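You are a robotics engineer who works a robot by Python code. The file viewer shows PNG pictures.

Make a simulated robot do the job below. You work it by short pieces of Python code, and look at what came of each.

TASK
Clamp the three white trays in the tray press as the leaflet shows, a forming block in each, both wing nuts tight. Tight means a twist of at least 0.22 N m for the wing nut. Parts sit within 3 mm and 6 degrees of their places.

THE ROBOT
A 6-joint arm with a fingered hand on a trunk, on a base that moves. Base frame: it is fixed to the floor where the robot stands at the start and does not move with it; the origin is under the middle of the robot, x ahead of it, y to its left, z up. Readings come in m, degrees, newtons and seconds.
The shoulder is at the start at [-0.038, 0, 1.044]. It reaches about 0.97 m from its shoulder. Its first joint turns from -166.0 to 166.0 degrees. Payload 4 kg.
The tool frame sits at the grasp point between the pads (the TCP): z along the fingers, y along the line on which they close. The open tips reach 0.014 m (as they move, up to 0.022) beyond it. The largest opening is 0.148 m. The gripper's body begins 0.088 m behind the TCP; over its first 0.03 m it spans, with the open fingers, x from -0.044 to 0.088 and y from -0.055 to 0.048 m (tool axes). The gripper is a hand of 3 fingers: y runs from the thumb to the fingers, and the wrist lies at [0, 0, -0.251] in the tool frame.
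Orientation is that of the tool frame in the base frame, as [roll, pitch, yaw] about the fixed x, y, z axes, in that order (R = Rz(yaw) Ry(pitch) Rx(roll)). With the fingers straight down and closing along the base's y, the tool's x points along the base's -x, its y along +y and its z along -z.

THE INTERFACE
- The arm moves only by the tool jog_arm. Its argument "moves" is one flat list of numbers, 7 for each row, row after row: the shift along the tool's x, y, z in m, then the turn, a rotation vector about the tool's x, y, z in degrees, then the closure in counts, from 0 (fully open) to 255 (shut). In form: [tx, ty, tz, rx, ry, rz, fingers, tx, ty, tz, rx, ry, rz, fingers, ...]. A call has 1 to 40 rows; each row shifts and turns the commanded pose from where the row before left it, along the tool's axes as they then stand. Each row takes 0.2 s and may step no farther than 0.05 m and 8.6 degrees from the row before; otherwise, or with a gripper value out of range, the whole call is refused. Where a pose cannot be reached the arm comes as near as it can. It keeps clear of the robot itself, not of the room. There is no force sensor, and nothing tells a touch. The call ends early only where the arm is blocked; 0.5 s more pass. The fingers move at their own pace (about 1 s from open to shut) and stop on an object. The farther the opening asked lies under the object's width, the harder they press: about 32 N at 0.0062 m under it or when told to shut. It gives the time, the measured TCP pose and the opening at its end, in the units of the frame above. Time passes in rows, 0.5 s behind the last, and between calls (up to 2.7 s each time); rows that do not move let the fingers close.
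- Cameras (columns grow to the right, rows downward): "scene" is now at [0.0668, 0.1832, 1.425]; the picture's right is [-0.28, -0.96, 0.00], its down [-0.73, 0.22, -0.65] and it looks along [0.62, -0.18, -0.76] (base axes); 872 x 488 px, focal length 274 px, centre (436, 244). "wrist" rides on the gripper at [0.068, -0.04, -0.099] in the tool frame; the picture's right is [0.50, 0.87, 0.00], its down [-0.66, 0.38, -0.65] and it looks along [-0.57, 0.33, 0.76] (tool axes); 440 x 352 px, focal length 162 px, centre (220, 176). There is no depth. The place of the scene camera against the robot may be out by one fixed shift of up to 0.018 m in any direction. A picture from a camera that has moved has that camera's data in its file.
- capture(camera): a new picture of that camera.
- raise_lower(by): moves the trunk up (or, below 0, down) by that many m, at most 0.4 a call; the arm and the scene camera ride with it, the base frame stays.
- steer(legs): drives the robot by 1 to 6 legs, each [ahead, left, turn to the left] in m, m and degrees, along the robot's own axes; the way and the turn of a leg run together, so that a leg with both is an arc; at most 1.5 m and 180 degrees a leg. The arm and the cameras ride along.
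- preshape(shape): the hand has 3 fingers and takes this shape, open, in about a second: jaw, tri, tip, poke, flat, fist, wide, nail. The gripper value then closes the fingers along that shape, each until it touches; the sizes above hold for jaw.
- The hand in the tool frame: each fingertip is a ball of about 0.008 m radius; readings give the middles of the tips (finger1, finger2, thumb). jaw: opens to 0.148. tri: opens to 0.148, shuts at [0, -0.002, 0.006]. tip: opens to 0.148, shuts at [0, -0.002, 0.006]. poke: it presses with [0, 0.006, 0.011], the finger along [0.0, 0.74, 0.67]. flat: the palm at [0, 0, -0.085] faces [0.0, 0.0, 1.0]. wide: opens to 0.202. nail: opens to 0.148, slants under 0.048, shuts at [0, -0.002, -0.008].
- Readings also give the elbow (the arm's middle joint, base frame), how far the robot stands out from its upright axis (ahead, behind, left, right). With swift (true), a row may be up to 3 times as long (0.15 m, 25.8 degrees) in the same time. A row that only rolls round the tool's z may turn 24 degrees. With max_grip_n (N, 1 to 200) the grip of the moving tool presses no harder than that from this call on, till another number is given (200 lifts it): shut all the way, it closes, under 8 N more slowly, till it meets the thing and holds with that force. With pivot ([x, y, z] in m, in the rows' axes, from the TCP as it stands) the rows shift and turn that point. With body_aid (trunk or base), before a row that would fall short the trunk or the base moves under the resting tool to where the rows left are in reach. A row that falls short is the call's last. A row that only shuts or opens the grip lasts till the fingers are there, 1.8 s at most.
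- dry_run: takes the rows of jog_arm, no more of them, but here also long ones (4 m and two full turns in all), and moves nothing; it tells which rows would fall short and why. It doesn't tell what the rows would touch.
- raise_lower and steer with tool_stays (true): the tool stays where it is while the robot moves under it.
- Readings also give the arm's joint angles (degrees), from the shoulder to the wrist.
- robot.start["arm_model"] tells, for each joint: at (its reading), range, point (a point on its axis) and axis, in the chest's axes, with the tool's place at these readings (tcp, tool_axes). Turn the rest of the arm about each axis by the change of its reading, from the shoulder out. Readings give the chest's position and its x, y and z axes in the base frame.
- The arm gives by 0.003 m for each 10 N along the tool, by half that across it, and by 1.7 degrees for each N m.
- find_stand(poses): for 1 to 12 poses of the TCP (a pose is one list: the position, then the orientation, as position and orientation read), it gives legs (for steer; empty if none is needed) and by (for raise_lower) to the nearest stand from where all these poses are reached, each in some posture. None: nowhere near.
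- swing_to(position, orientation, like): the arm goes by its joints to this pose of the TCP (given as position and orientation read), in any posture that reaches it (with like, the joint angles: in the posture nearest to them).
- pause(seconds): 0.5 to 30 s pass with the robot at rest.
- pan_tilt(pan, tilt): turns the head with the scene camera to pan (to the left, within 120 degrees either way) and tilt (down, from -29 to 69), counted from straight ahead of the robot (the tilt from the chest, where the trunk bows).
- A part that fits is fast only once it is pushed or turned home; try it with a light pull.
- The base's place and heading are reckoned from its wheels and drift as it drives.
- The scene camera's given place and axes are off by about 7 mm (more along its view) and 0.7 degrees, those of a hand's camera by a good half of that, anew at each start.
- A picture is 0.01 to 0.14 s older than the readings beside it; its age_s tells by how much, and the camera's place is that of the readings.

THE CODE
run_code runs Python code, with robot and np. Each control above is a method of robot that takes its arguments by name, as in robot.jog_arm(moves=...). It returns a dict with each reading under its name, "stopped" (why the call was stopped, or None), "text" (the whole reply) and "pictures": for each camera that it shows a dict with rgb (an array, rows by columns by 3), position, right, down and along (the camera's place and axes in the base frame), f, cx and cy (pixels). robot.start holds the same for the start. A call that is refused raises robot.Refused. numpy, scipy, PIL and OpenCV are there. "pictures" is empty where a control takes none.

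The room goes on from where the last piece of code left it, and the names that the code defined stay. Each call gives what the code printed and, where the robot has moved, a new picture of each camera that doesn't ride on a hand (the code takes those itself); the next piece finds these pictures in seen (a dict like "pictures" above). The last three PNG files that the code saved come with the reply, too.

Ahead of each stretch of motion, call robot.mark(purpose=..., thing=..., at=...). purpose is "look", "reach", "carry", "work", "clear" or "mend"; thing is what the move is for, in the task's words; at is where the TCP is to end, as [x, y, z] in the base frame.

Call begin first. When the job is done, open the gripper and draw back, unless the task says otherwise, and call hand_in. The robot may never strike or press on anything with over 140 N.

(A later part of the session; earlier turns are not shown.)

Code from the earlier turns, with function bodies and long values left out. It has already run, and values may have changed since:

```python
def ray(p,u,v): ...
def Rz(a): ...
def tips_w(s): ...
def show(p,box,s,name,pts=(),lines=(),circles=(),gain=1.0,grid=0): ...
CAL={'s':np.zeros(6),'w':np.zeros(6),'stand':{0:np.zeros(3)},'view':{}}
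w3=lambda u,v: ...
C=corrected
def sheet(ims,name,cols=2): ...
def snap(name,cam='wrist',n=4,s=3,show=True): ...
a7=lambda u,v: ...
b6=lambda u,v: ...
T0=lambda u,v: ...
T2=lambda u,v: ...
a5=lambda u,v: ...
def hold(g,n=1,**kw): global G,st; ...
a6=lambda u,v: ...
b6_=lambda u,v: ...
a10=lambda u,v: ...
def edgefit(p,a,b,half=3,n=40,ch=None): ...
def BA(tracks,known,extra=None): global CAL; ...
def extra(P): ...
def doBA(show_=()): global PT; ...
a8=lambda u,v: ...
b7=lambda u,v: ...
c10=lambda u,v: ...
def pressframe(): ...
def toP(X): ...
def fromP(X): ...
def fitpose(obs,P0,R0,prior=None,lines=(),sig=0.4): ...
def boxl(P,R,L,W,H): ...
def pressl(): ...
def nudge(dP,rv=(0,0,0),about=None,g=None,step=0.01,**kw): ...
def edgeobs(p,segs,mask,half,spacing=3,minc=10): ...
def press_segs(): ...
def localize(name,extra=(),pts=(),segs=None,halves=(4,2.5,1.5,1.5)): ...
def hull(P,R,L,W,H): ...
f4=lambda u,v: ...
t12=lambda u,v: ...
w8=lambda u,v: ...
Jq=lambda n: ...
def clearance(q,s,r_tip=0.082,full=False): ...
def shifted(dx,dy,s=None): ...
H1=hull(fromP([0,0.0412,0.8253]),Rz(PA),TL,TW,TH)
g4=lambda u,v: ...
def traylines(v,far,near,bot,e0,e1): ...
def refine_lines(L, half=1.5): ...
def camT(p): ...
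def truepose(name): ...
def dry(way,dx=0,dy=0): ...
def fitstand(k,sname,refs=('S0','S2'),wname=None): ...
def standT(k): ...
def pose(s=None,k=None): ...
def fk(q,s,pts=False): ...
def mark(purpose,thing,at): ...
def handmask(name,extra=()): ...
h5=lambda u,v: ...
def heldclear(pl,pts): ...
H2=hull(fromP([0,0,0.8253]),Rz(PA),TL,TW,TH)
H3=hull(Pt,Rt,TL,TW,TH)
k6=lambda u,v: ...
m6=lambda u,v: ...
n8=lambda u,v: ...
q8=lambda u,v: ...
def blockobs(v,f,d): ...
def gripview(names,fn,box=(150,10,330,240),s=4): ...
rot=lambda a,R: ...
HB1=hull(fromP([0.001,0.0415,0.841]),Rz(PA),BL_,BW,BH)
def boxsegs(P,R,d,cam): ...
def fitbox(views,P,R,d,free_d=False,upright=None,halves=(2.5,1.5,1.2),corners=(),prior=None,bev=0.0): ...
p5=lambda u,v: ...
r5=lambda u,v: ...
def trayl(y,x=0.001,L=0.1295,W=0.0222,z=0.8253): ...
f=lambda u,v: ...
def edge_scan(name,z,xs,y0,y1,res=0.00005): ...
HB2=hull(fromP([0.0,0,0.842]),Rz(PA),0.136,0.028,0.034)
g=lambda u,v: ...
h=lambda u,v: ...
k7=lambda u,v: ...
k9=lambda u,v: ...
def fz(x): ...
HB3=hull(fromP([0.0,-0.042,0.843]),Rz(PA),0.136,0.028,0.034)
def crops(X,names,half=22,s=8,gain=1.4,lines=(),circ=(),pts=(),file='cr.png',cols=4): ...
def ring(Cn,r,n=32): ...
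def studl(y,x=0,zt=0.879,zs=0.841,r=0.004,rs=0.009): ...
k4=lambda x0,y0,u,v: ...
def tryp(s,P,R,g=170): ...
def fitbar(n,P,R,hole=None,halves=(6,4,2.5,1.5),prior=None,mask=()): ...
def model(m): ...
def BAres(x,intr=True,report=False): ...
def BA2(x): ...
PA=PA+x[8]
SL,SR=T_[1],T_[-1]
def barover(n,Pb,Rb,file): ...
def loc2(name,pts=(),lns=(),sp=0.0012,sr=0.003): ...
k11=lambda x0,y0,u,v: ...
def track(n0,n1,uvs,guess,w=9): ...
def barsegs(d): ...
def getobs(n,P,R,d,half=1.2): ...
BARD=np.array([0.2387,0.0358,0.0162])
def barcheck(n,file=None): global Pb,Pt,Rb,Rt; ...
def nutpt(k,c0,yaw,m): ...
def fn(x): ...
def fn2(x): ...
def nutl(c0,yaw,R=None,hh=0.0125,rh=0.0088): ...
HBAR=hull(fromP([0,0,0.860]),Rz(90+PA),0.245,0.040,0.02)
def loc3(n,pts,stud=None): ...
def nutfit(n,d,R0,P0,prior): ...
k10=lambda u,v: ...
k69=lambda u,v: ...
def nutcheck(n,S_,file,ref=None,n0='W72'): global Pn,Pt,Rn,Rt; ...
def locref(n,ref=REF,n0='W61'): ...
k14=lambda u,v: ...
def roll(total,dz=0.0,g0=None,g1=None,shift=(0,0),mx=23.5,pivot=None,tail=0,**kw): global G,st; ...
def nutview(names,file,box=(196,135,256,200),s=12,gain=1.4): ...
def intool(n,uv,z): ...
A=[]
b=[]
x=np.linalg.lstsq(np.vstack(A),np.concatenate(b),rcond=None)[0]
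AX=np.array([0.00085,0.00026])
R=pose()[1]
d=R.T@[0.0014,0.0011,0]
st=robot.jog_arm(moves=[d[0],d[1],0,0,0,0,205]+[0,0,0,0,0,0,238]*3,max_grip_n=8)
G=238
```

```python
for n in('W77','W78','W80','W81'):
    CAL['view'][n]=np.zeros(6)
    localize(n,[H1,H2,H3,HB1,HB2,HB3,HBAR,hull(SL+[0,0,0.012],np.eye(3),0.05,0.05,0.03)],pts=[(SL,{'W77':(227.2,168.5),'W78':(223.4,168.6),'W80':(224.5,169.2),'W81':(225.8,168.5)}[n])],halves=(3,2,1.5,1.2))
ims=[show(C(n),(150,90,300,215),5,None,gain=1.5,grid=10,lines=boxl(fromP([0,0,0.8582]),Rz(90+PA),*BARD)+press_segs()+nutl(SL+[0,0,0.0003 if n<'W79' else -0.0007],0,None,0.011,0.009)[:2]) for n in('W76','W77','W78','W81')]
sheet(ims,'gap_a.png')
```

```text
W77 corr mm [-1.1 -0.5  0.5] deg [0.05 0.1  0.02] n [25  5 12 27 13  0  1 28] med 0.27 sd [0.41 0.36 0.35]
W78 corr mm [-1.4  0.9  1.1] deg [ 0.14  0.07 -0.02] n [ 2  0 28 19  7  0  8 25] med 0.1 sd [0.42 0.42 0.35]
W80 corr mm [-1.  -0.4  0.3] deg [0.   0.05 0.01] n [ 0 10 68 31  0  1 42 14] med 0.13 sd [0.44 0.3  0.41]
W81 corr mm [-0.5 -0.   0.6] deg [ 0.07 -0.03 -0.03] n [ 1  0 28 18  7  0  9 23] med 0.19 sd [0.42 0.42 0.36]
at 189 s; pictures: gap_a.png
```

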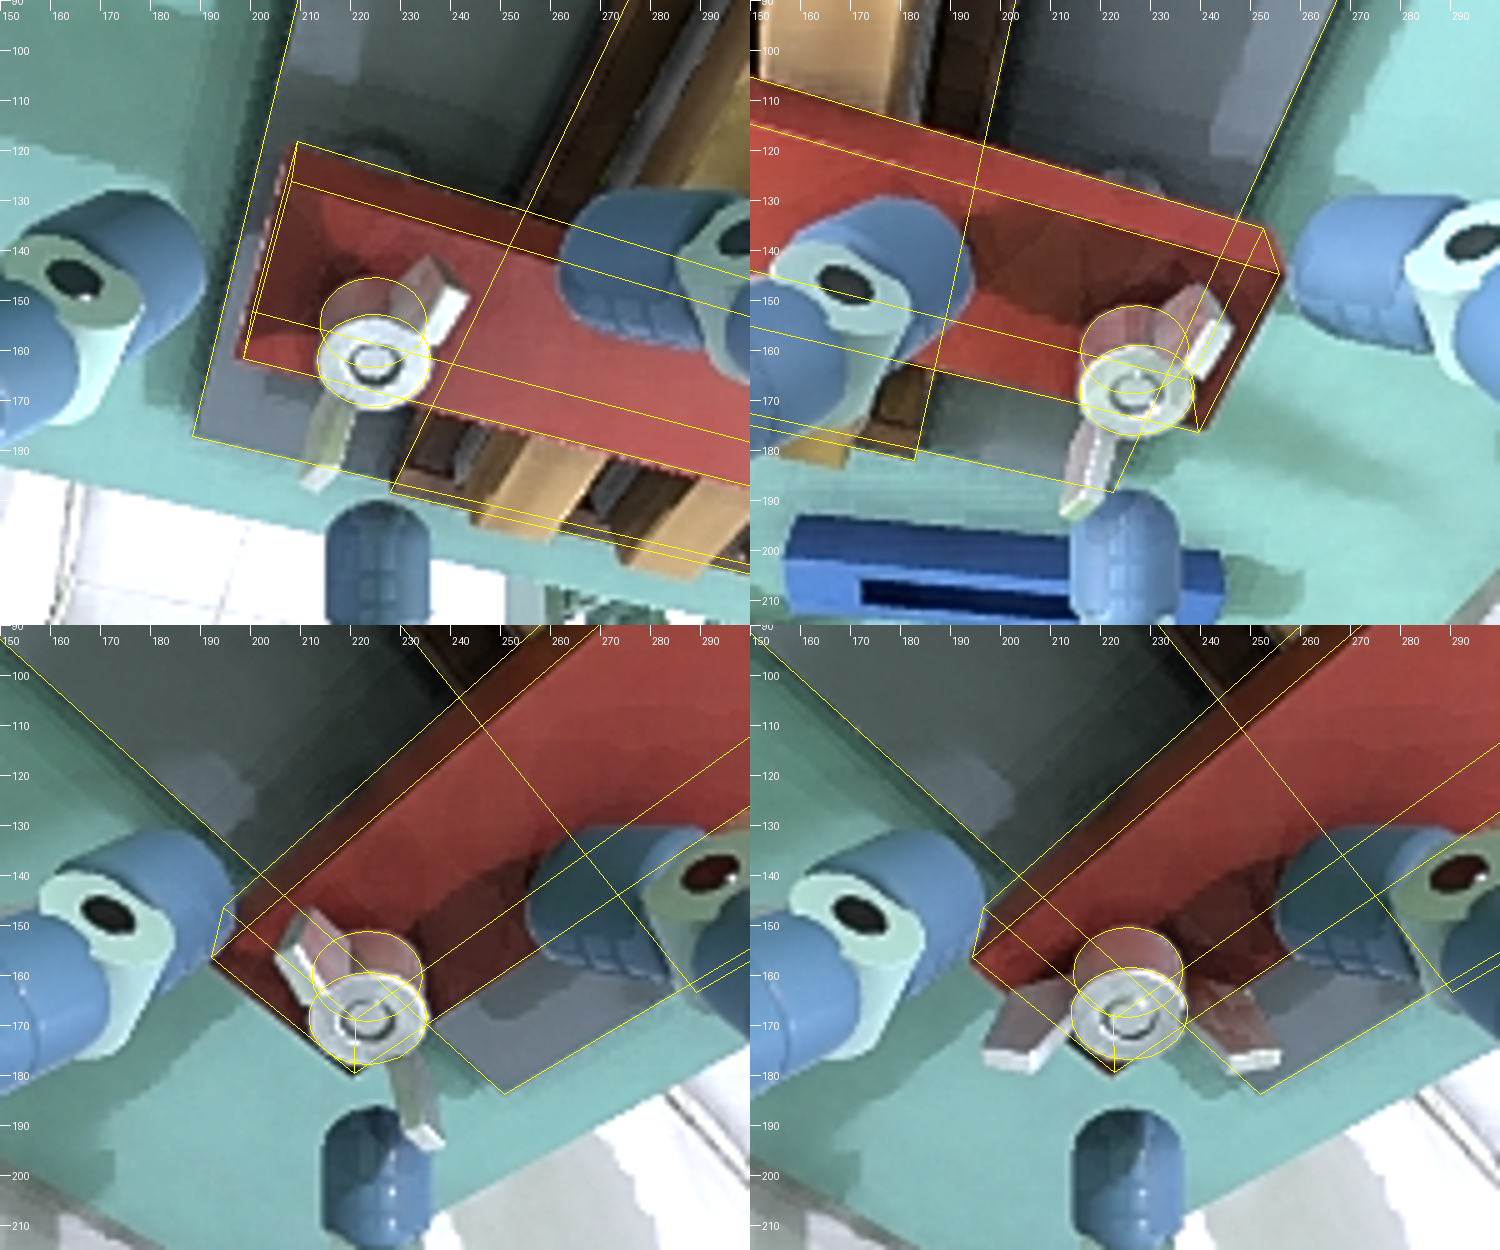

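```python
def orbit(th0,th1,rho=0.0208,step=30,first=None,dz=0.0,ease=True):
    """rows that lead a fingertip round the stud from angle th0 to th1 (tool axes, degrees)"""
    n=int(np.ceil((th1-th0)/step+(0.6 if ease else 0)));w=np.ones(n)
    if ease and n>2:w[-1]=0.4
    th=th0+np.r_[0,np.cumsum(w)]/w.sum()*(th1-th0);X=rho*np.c_[np.cos(np.radians(th)),np.sin(np.radians(th))]
    rows=[]
    for d in np.diff(X,axis=0):rows+=[d[0],d[1],dz/n,0,0,0,G]
    return rows
pol=lambda r,t:r*np.array([np.cos(np.radians(t)),np.sin(np.radians(t))])
F1=np.array([0.0290,0.0164])
d=pol(0.0208,15)-F1
rows=[d[0]*0.6,d[1]*0.6,-0.0025,0,0,0,G, d[0]*0.4,d[1]*0.4,-0.0012,0,0,0,G]+orbit(15,27+720)
mark('work','first wing nut',[SL[0],SL[1],0.881])
st=robot.jog_arm(moves=[float(v) for v in rows]);print(st['clock'],st['stopped'],pose()[0],st['fingertips'])
snap('W82',show=False)
nutview(['W81','W82'],'w82_a.png',box=(190,130,290,205),s=8)
```

```text
195.1 None [0.5255 0.4124 0.8857] [[0.0181, 0.0069, 0.0023], [-0.0292, 0.0169, 0.0049], [0.0003, -0.0344, 0.0065]]
at 195 s; pictures: scene, w82_a.png
```

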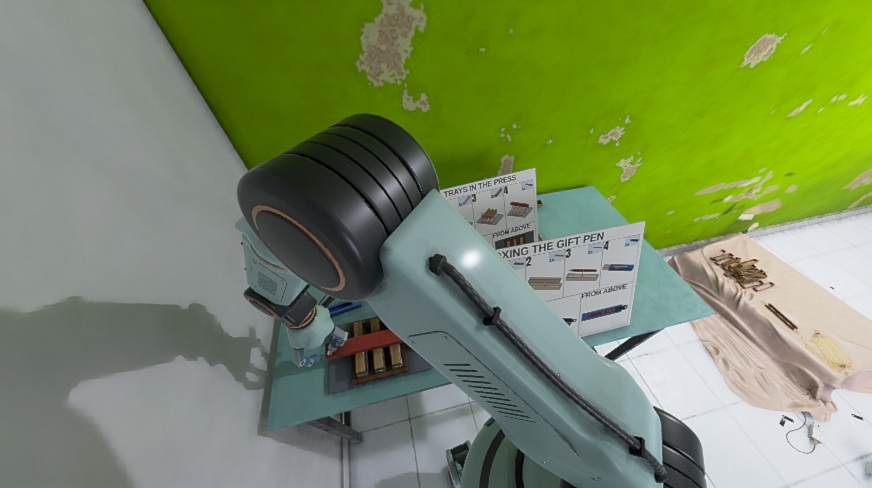

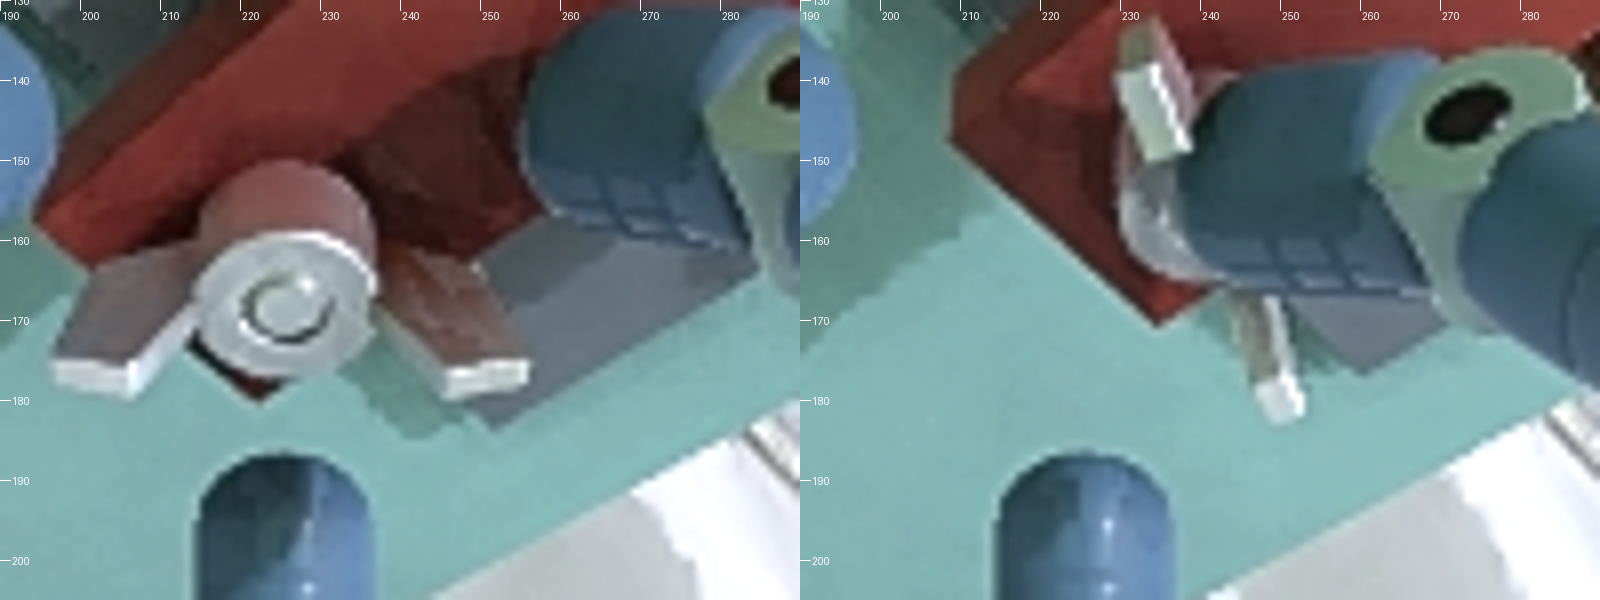

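```python
mark('mend','first wing nut',[SL[0],SL[1],0.892])
st=robot.jog_arm(moves=[0,0,-0.007,0,0,0,G, 0,0,-0.006,0,0,0,G, 0,0,0,0,0,0,G]);print(st['clock'],st['stopped'],pose()[0],st['orientation'],st['fingertips'])
snap('W83')
nutview(['W82','W83'],'w83_a.png',box=(205,115,275,190),s=11)
```

```text
196.0 None [0.5255 0.411  0.8933] [179.9, 0.4, -75.2] [[0.0287, 0.0176, 0.0072], [-0.0292, 0.0169, 0.0049], [0.0003, -0.0344, 0.0065]]
at 196 s; pictures: scene, W83.png, w83_a.png
```

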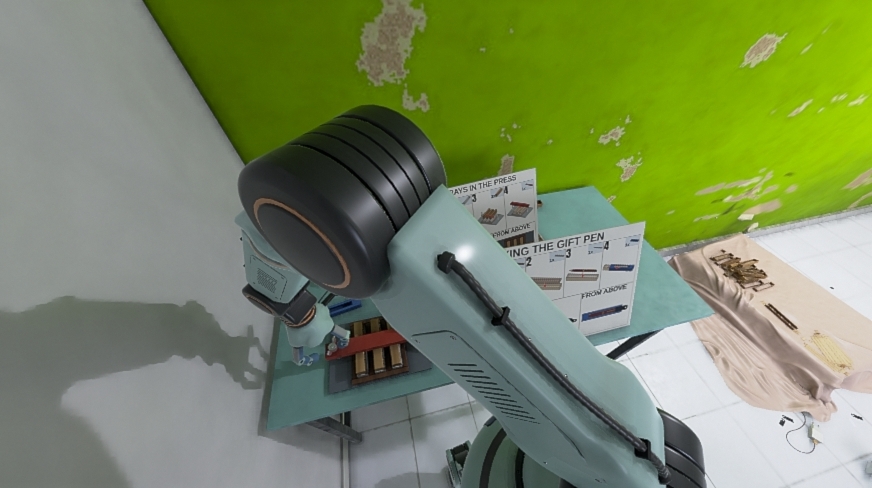

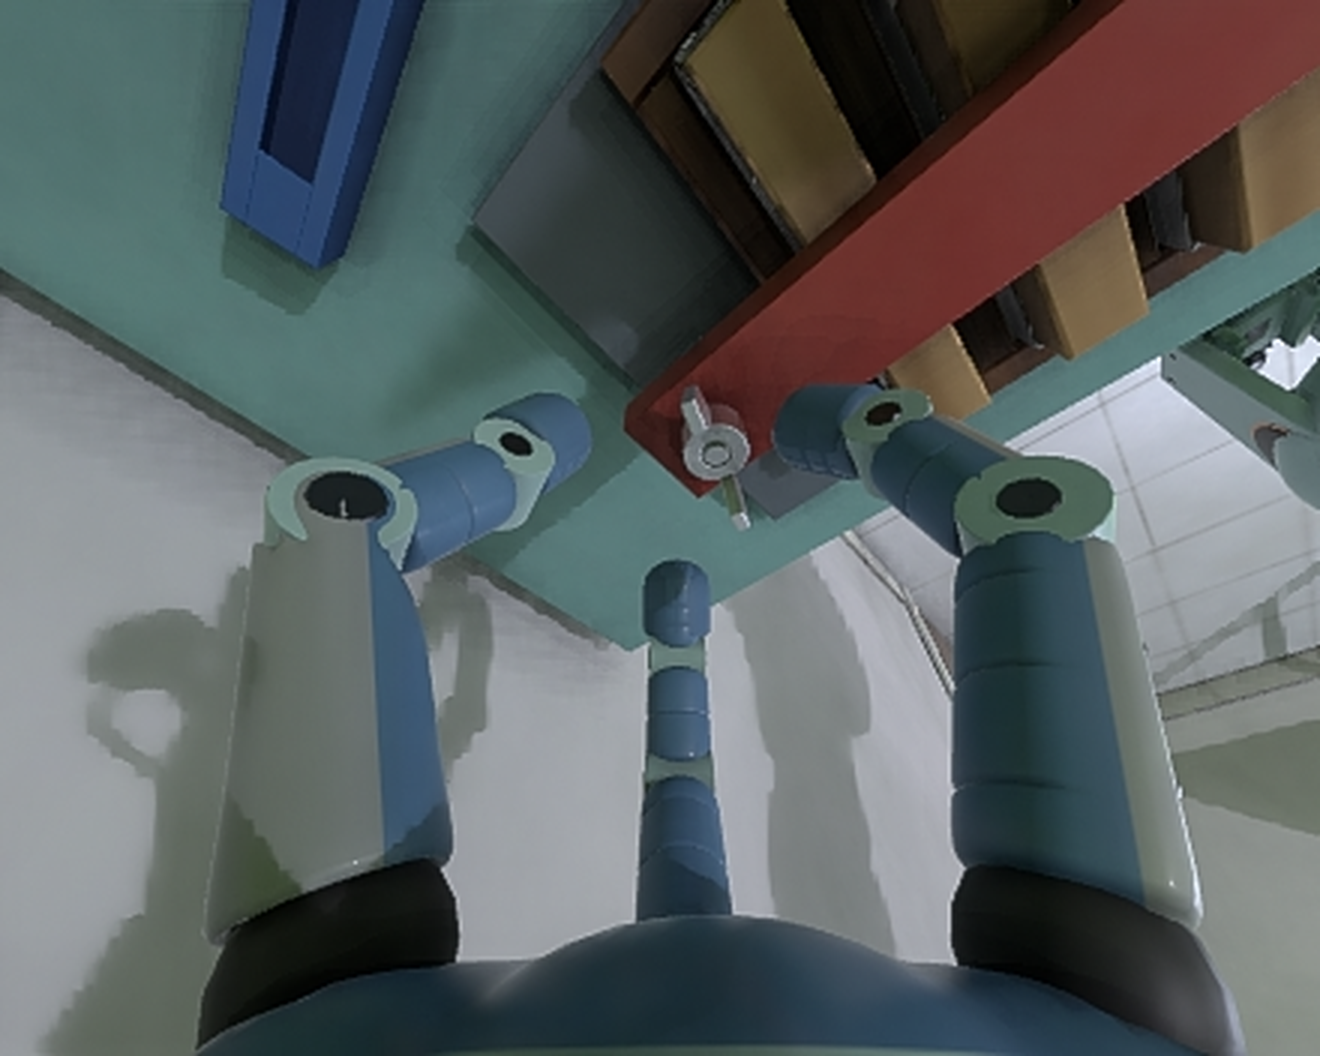

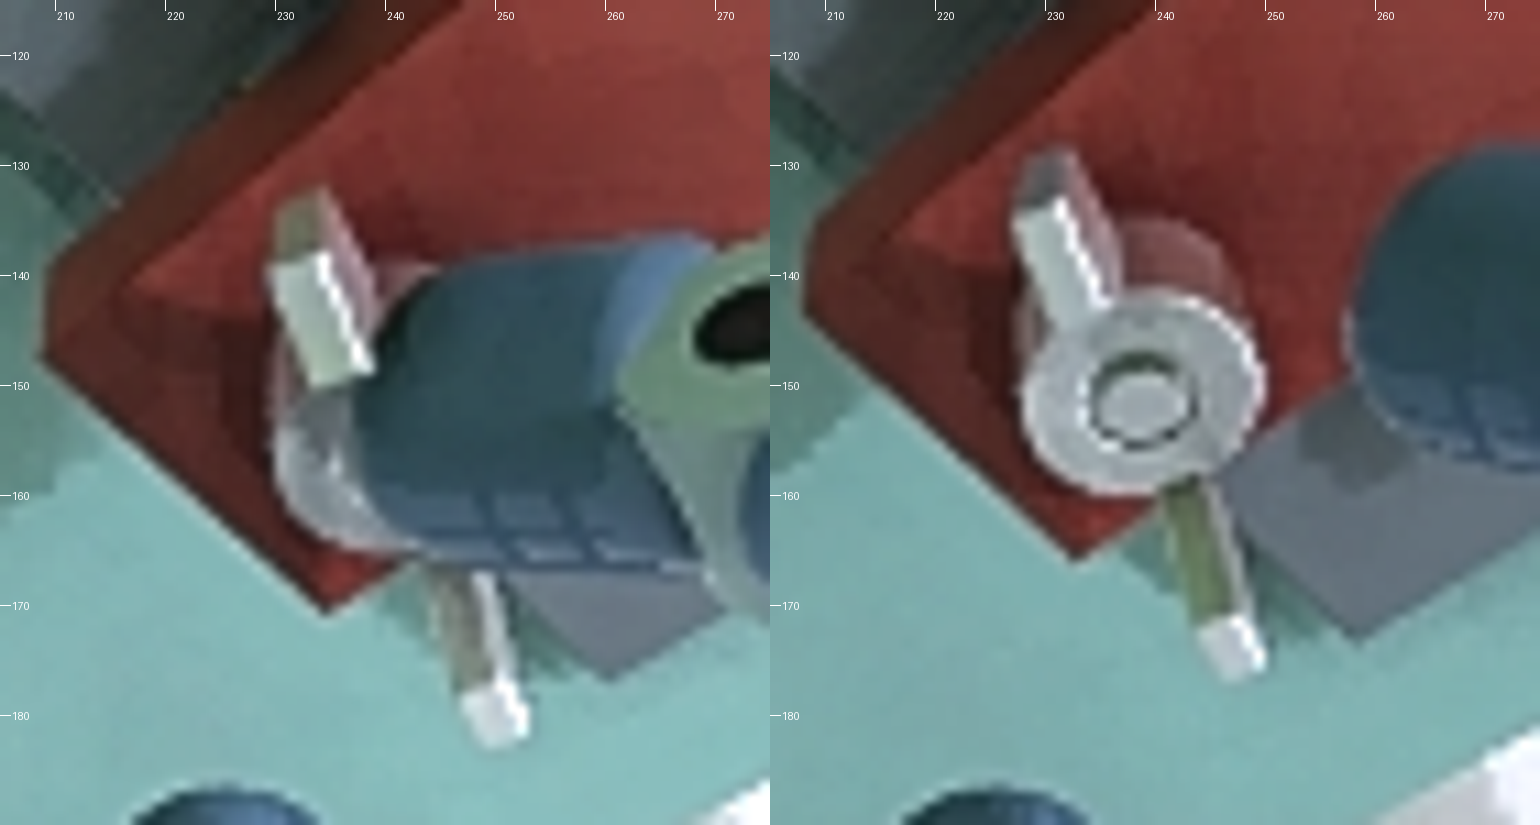

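```python
def locnut(n,S_,uv):
    CAL['view'][n]=np.zeros(6)
    localize(n,[H1,H2,H3,HB1,HB2,HB3,HBAR,hull(SL+[0,0,0.012],np.eye(3),0.05,0.05,0.03),hull(SR+[0,0,0.012],np.eye(3),0.05,0.05,0.03)],pts=[(S_,uv)],halves=(3,2,1.5,1.2))
    Pt,Rt=truepose(n);t=intool(n,uv,(Rt.T@(S_-Pt))[2]);print('stud in tool',t*1000,'off axis',(t[:2]-AX)*1000);return t
def wingang(n,uv1,uv2,z):
    a,b=intool(n,uv1,z),intool(n,uv2,z);return np.degrees(np.arctan2(*(a-b)[1::-1]))%180,np.linalg.norm(a-b)
t=locnut('W83',SL,(238.7,151.6))
wa=wingang('W83',(229.3,133.8),(247.5,176.7),t[2]-0.007);print(wa)
dth=wa[0]-120
Pt,Rt=truepose('W83');dz=t[2]-0.0015;dxy=t[:2]-AX
mark('work','first wing nut',[SL[0],SL[1],0.876])
rows=[dxy[0]*0.6,dxy[1]*0.6,0.002,0,0,0,G, dxy[0]*0.4,dxy[1]*0.4,0.005,0,0,0,G, 0,0,(dz-0.007)*0.6,0,0,dth*0.5,G, 0,0,(dz-0.007)*0.4,0,0,dth*0.5,G];print(dxy,dz,dth)
st=robot.jog_arm(moves=[float(v) for v in rows]);print(pose()[0],st['joint angles'])
snap('W84',show=False);nutview(['W84'],'w84_a.png')
```

```text
W83 corr mm [-1.6 -1.1  0.7] deg [-0.03  0.07  0.08] n [ 0  0 25 22  7  0  6 24] med 0.09 sd [0.46 0.44 0.41]
stud in tool [10.5504  7.1609 20.1472] off axis [9.7004 6.9009]
(np.float64(127.06590473552639), np.float64(0.04454076874631699))
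[0.0097 0.0069] 0.01864720027190546 7.065904735526388
[0.5207 0.4003 0.8761] [-45.4, 42.7, 0.0, 103.7, -5.0, 30.7, -137.9]
at 197 s; pictures: scene, w84_a.png
```

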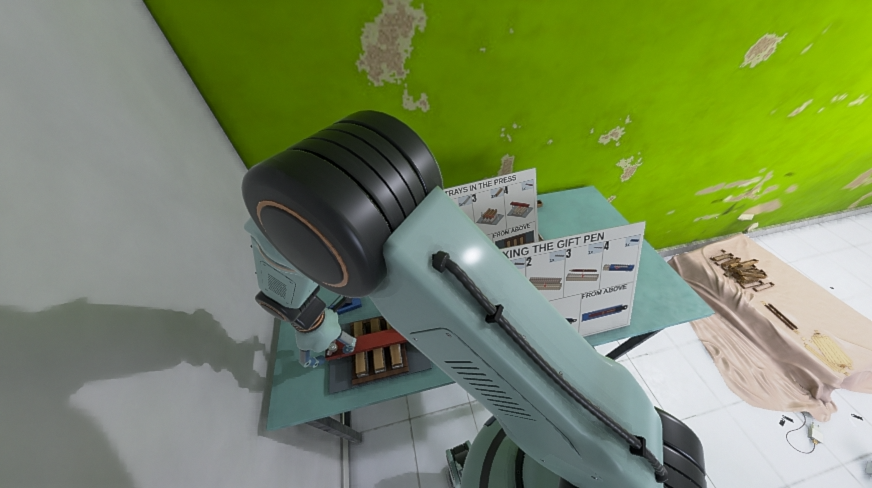

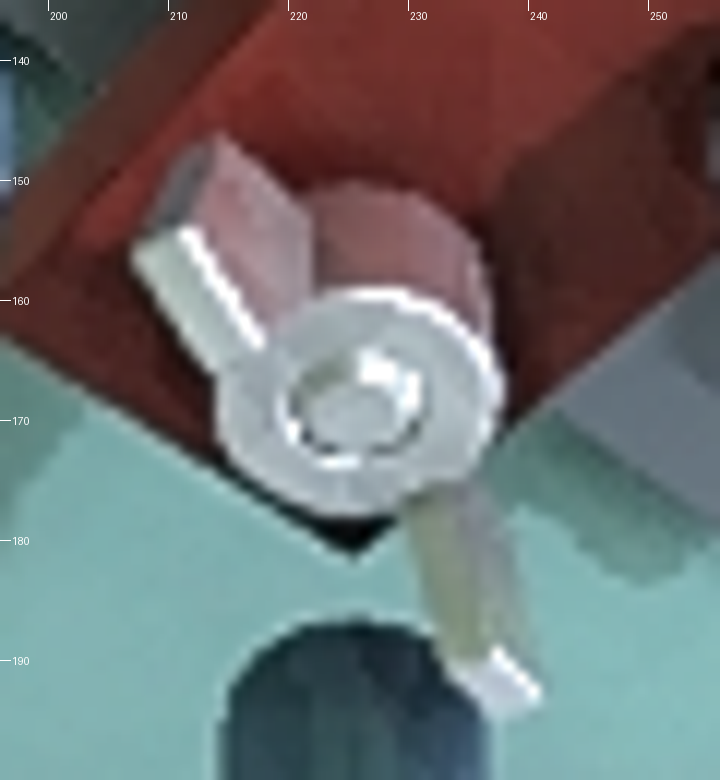

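```python
def grip(n=8):
    global st,G
    st=robot.jog_arm(moves=[0,0,0,0,0,0,238]*3,max_grip_n=n);G=238;print('grip',st['clock'],st['fingertips'])
grip()
snap('W85',show=False)
roll(50,0.0002)
snap('W86',show=False);nutview(['W85','W86'],'w86_a.png')
```

```text
grip 198.9 [[0.013, 0.0078, 0.0049], [-0.0124, 0.0055, 0.0047], [0.0004, -0.0146, 0.006]]
t 200.2 None [0.5206 0.4004 0.8751] [179.6, 0.3, -132.5] tips [[0.0137, 0.0072, 0.006], [-0.0124, 0.0055, 0.0047], [0.0004, -0.0146, 0.006]] J7 -87.7
at 200 s; pictures: scene, w86_a.png
```

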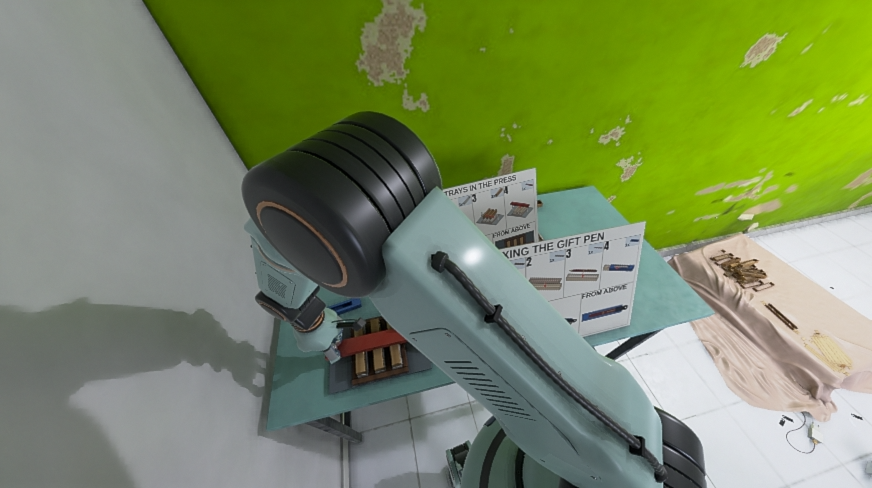

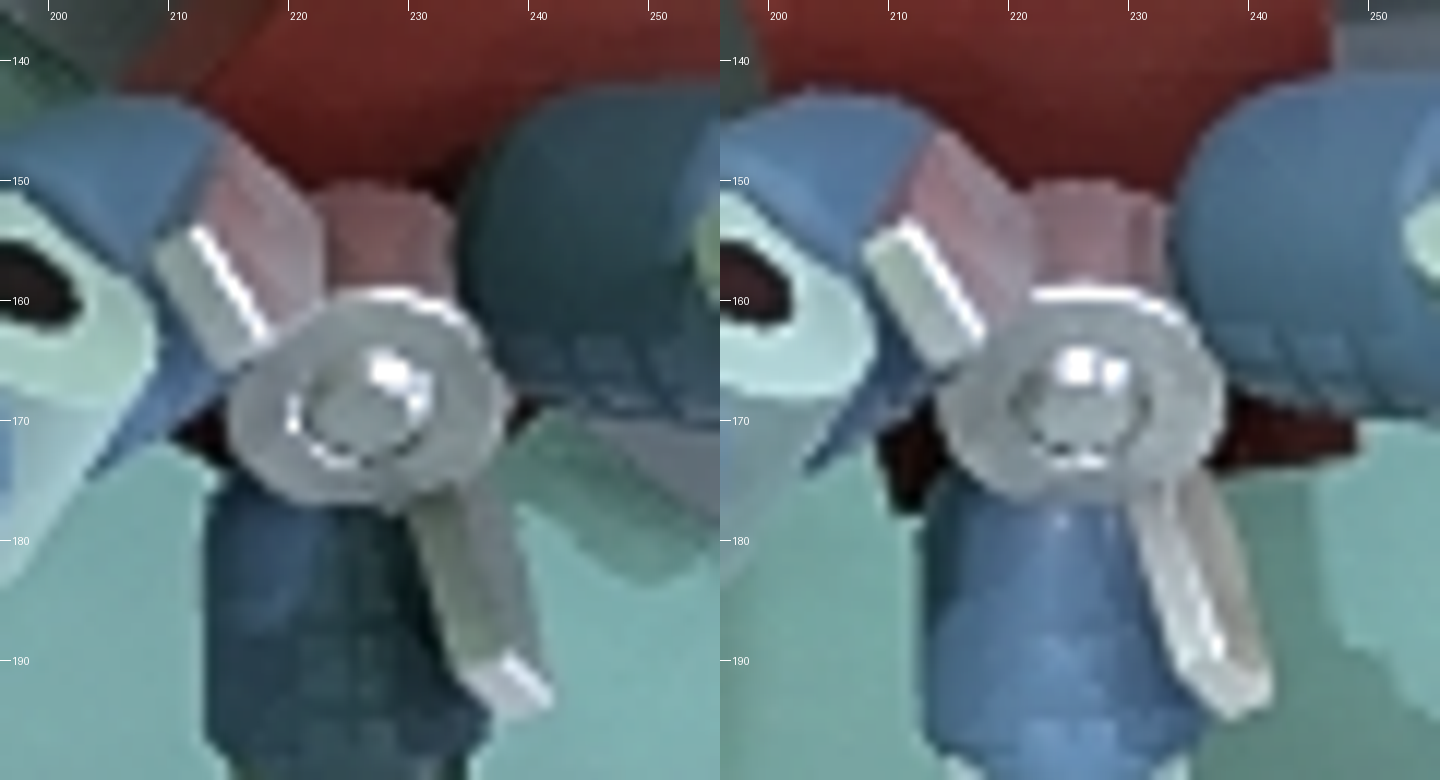

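```python
roll(250,0.0007)
snap('W87',show=False)
def rewind(total=300,dz=0.0,n=8,shift=(0,0)):
    """open, wind the wrist back, close again: one flowing call"""
    global st,G
    k=int(np.ceil(total/23.5+0.9));w=np.ones(k);w[0]=0.6;w[-1]=0.5;w/=w.sum();R=pose()[1]
    rows=[0,0,0,0,0,0,168]
    for i in range(k):
        d=R.T@np.array([shift[0],shift[1],0])*w[i];rows+=[d[0],d[1],dz*w[i],0,0,-total*w[i],168];R=R@Rz(-total*w[i])
    rows+=[0,0,0,0,0,0,168]+[0,0,0,0,0,0,238]*2
    st=robot.jog_arm(moves=[float(v) for v in rows],max_grip_n=n);G=238
    print('t',st['clock'],st['stopped'],pose()[0],st['orientation'],'tips',st['fingertips'],'J7',st['joint angles'][6])
nutview(['W86','W87'],'w87_a.png')
```

```text
t 203.1 None [0.519  0.3994 0.8743] [-179.8, 0.0, -22.1] tips [[0.014, 0.0079, 0.0058], [-0.0119, 0.007, 0.0053], [-0.0007, -0.0138, 0.0055]] J7 162.7
at 203 s; pictures: scene, w87_a.png
```

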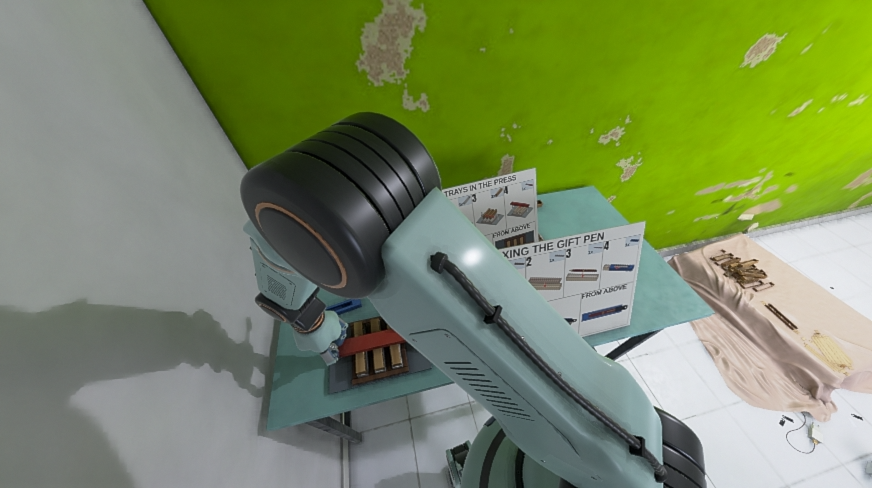

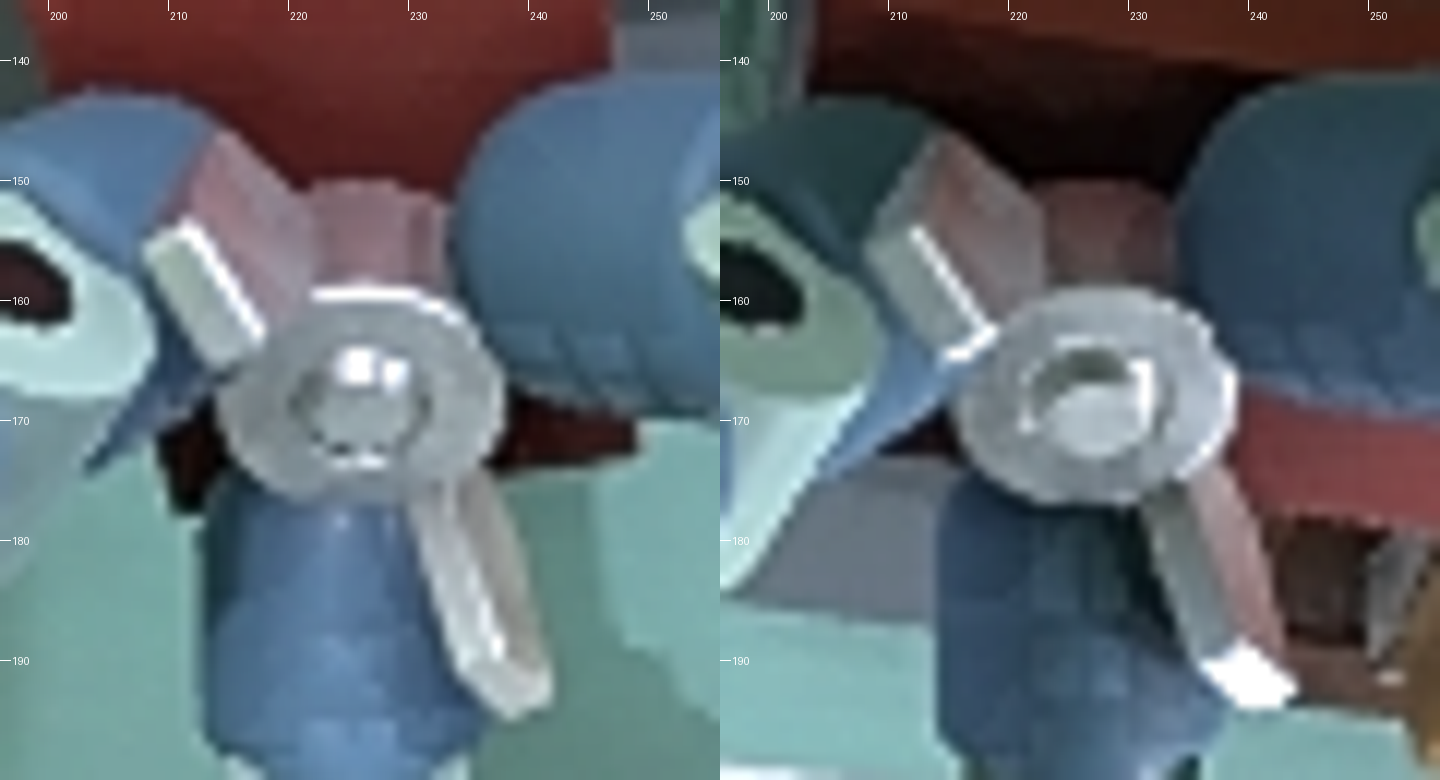

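```python
rewind(300)
snap('W88',show=False)
roll(220,0.0004)
snap('W89',show=False)
nutview(['W88','W89'],'w89_a.png',box=(192,135,260,200),s=11)
```

```text
t 209.2 None [0.5208 0.3998 0.8739] [-179.9, 0.5, -82.1] tips [[0.0136, 0.0061, 0.0036], [-0.0128, 0.0067, 0.004], [-0.0001, -0.0152, 0.0045]] J7 -138.0
t 211.9 None [0.5207 0.4003 0.8738] [-179.8, 0.0, 57.7] tips [[0.0132, 0.0064, 0.0037], [-0.0128, 0.0067, 0.004], [0.0, -0.0141, 0.0037]] J7 82.5
at 212 s; pictures: scene, w89_a.png
```

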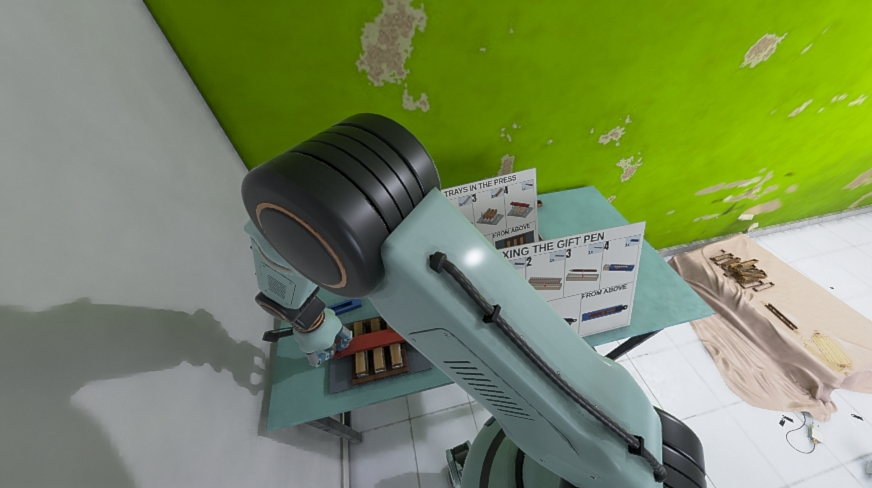

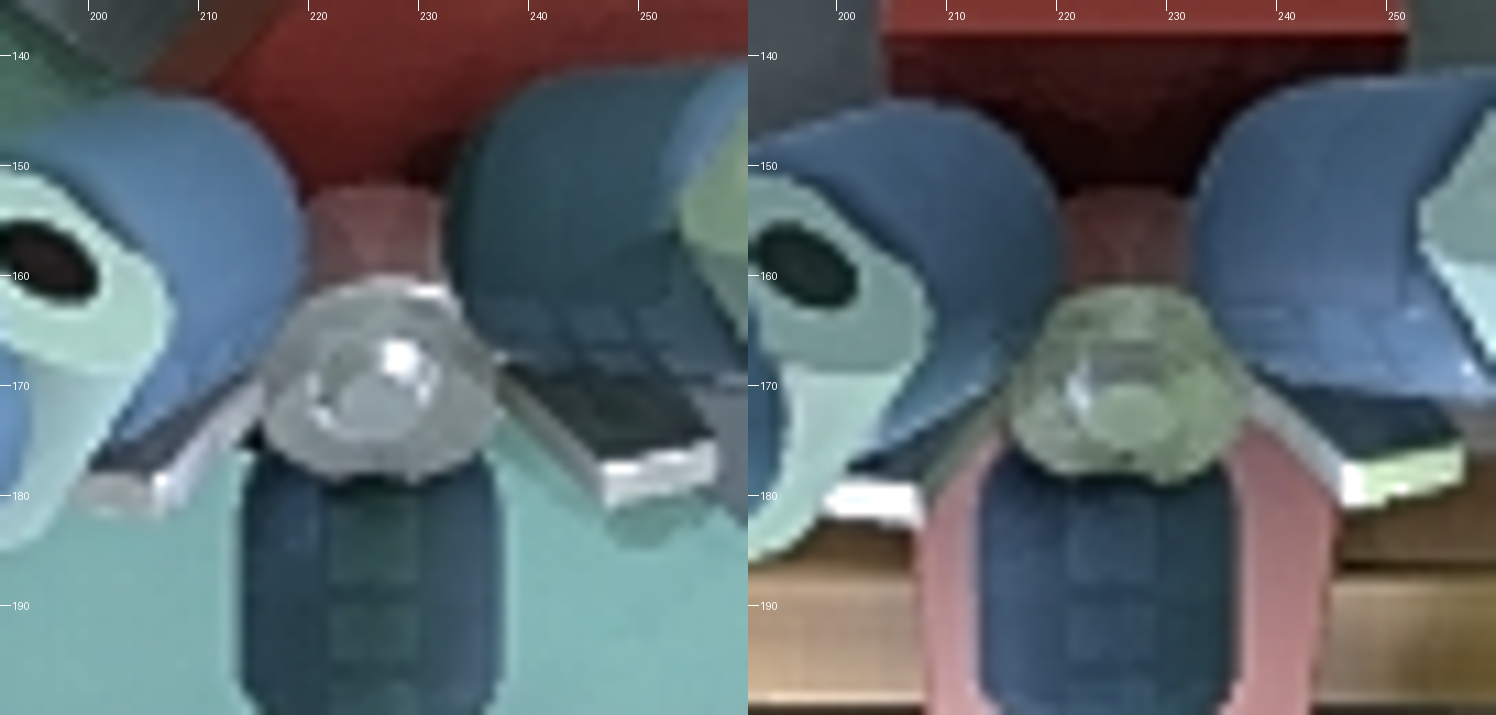

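```python
roll(80,0.0001)
snap('W90',show=False)
nutview(['W89','W90'],'w90_a.png',box=(192,135,260,200),s=11)
```

```text
t 213.4 None [0.5215 0.3999 0.8738] [-179.5, 0.1, -22.3] tips [[0.0138, 0.0068, 0.005], [-0.0134, 0.0063, 0.0044], [-0.001, -0.0139, 0.005]] J7 162.2
at 213 s; pictures: scene, w90_a.png
```

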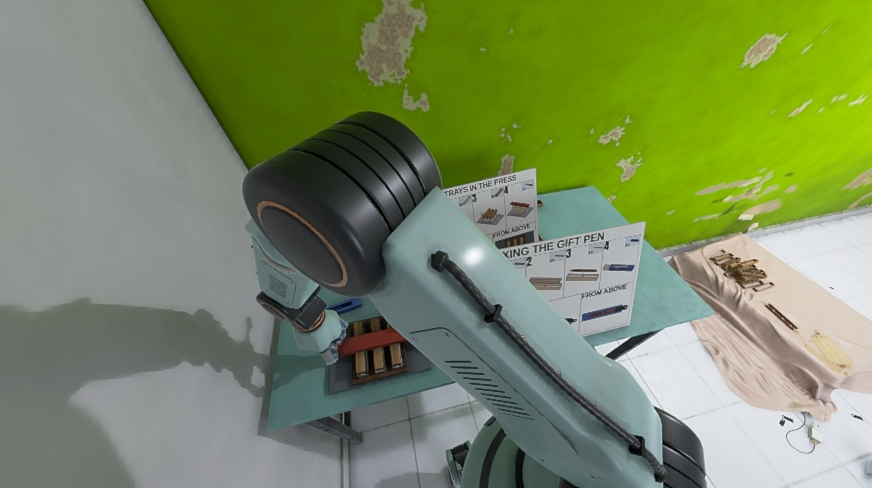

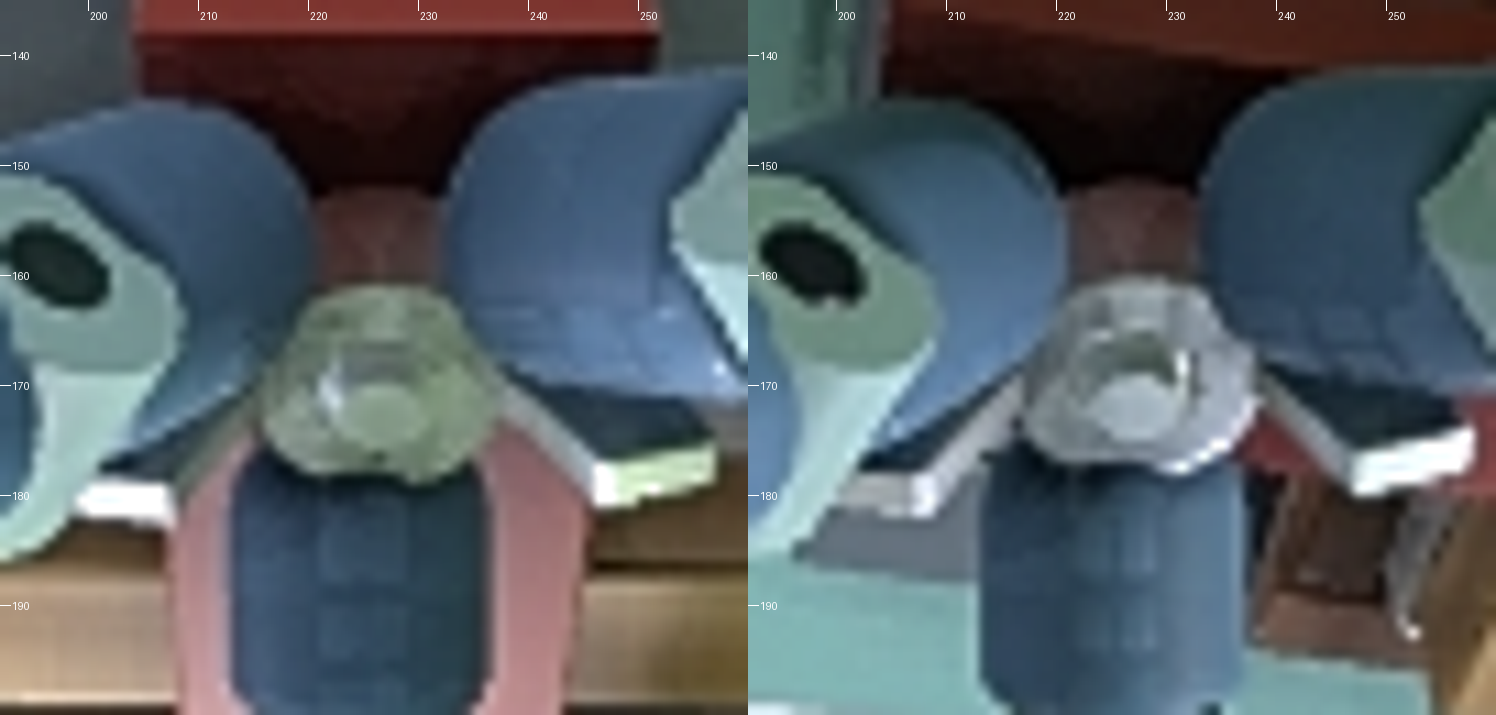

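```python
def tippol():
    T_=np.array(st['fingertips']);return np.degrees(np.arctan2(T_[:,1],T_[:,0]))%360,np.hypot(T_[:,0],T_[:,1])*1000
def feel(steps,dz=0.0):
    a0,r0=tippol();done=0
    for s_ in steps:
        roll(s_,dz*s_/300);done+=s_;a,r=tippol();print('   done',done,'lag',(a0-a).round(0),'dr',(r-r0).round(1))
        if st['stopped'] or (a0-a).max()>9 or (r-r0).max()>2.5:print('RESISTS');return done,True
    return done,False
rewind(300)
snap('W91',show=False)
print(feel([170,65,65],0.0003))
snap('W92',show=False)
nutview(['W91','W92'],'w92_a.png',box=(192,135,260,200),s=11)
```

```text
t 218.8 None [0.5238 0.3999 0.8724] [-180.0, 0.4, -82.0] tips [[0.0121, 0.007, 0.0027], [-0.0094, 0.0047, 0.0007], [-0.0008, -0.0408, 0.0057]] J7 -138.4
t 221.1 None [0.5202 0.4034 0.8791] [179.6, -0.2, 107.8] tips [[0.013, 0.0044, 0.0058], [0.0023, 0.0089, 0.0], [-0.0009, -0.0162, 0.0057]] J7 32.8
   done 170 lag [11. 78.  2.] dr [ -0.3  -1.3 -24.6]
RESISTS
(170, True)
at 221 s; pictures: scene, w92_a.png
```

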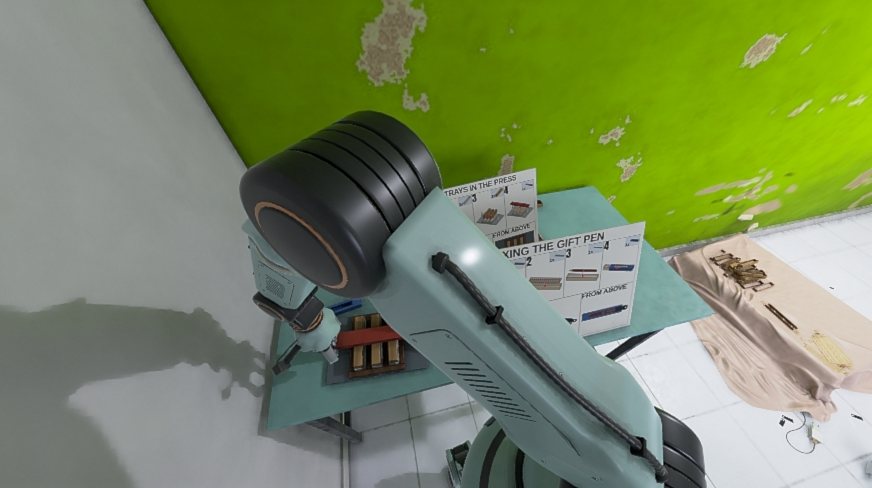

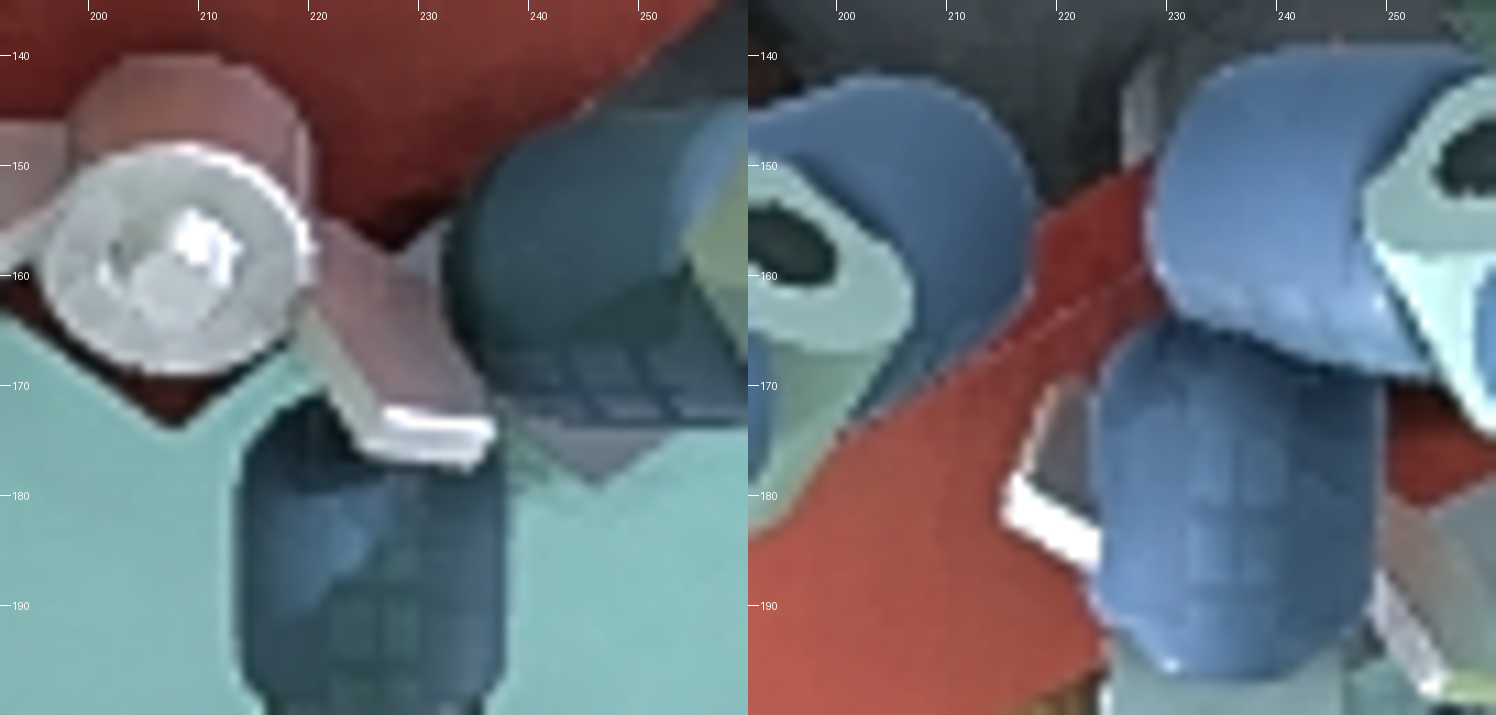

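```python
snap('S92','scene',show=False)
ims=[show(C(n),(60,0,440,260),2,None,gain=1.4,lines=press_segs()+[ring(SL,0.004),ring(SR,0.004)]) for n in('W88','W90','W91','W92')]
sheet(ims,'w92_full.png')
sheet([show(C(n),(280,280,480,420),4,None,gain=1.3,lines=press_segs()) for n in('S68','S92')],'s92_a.png')
```

```text
at 221 s; pictures: w92_full.png, s92_a.png
```

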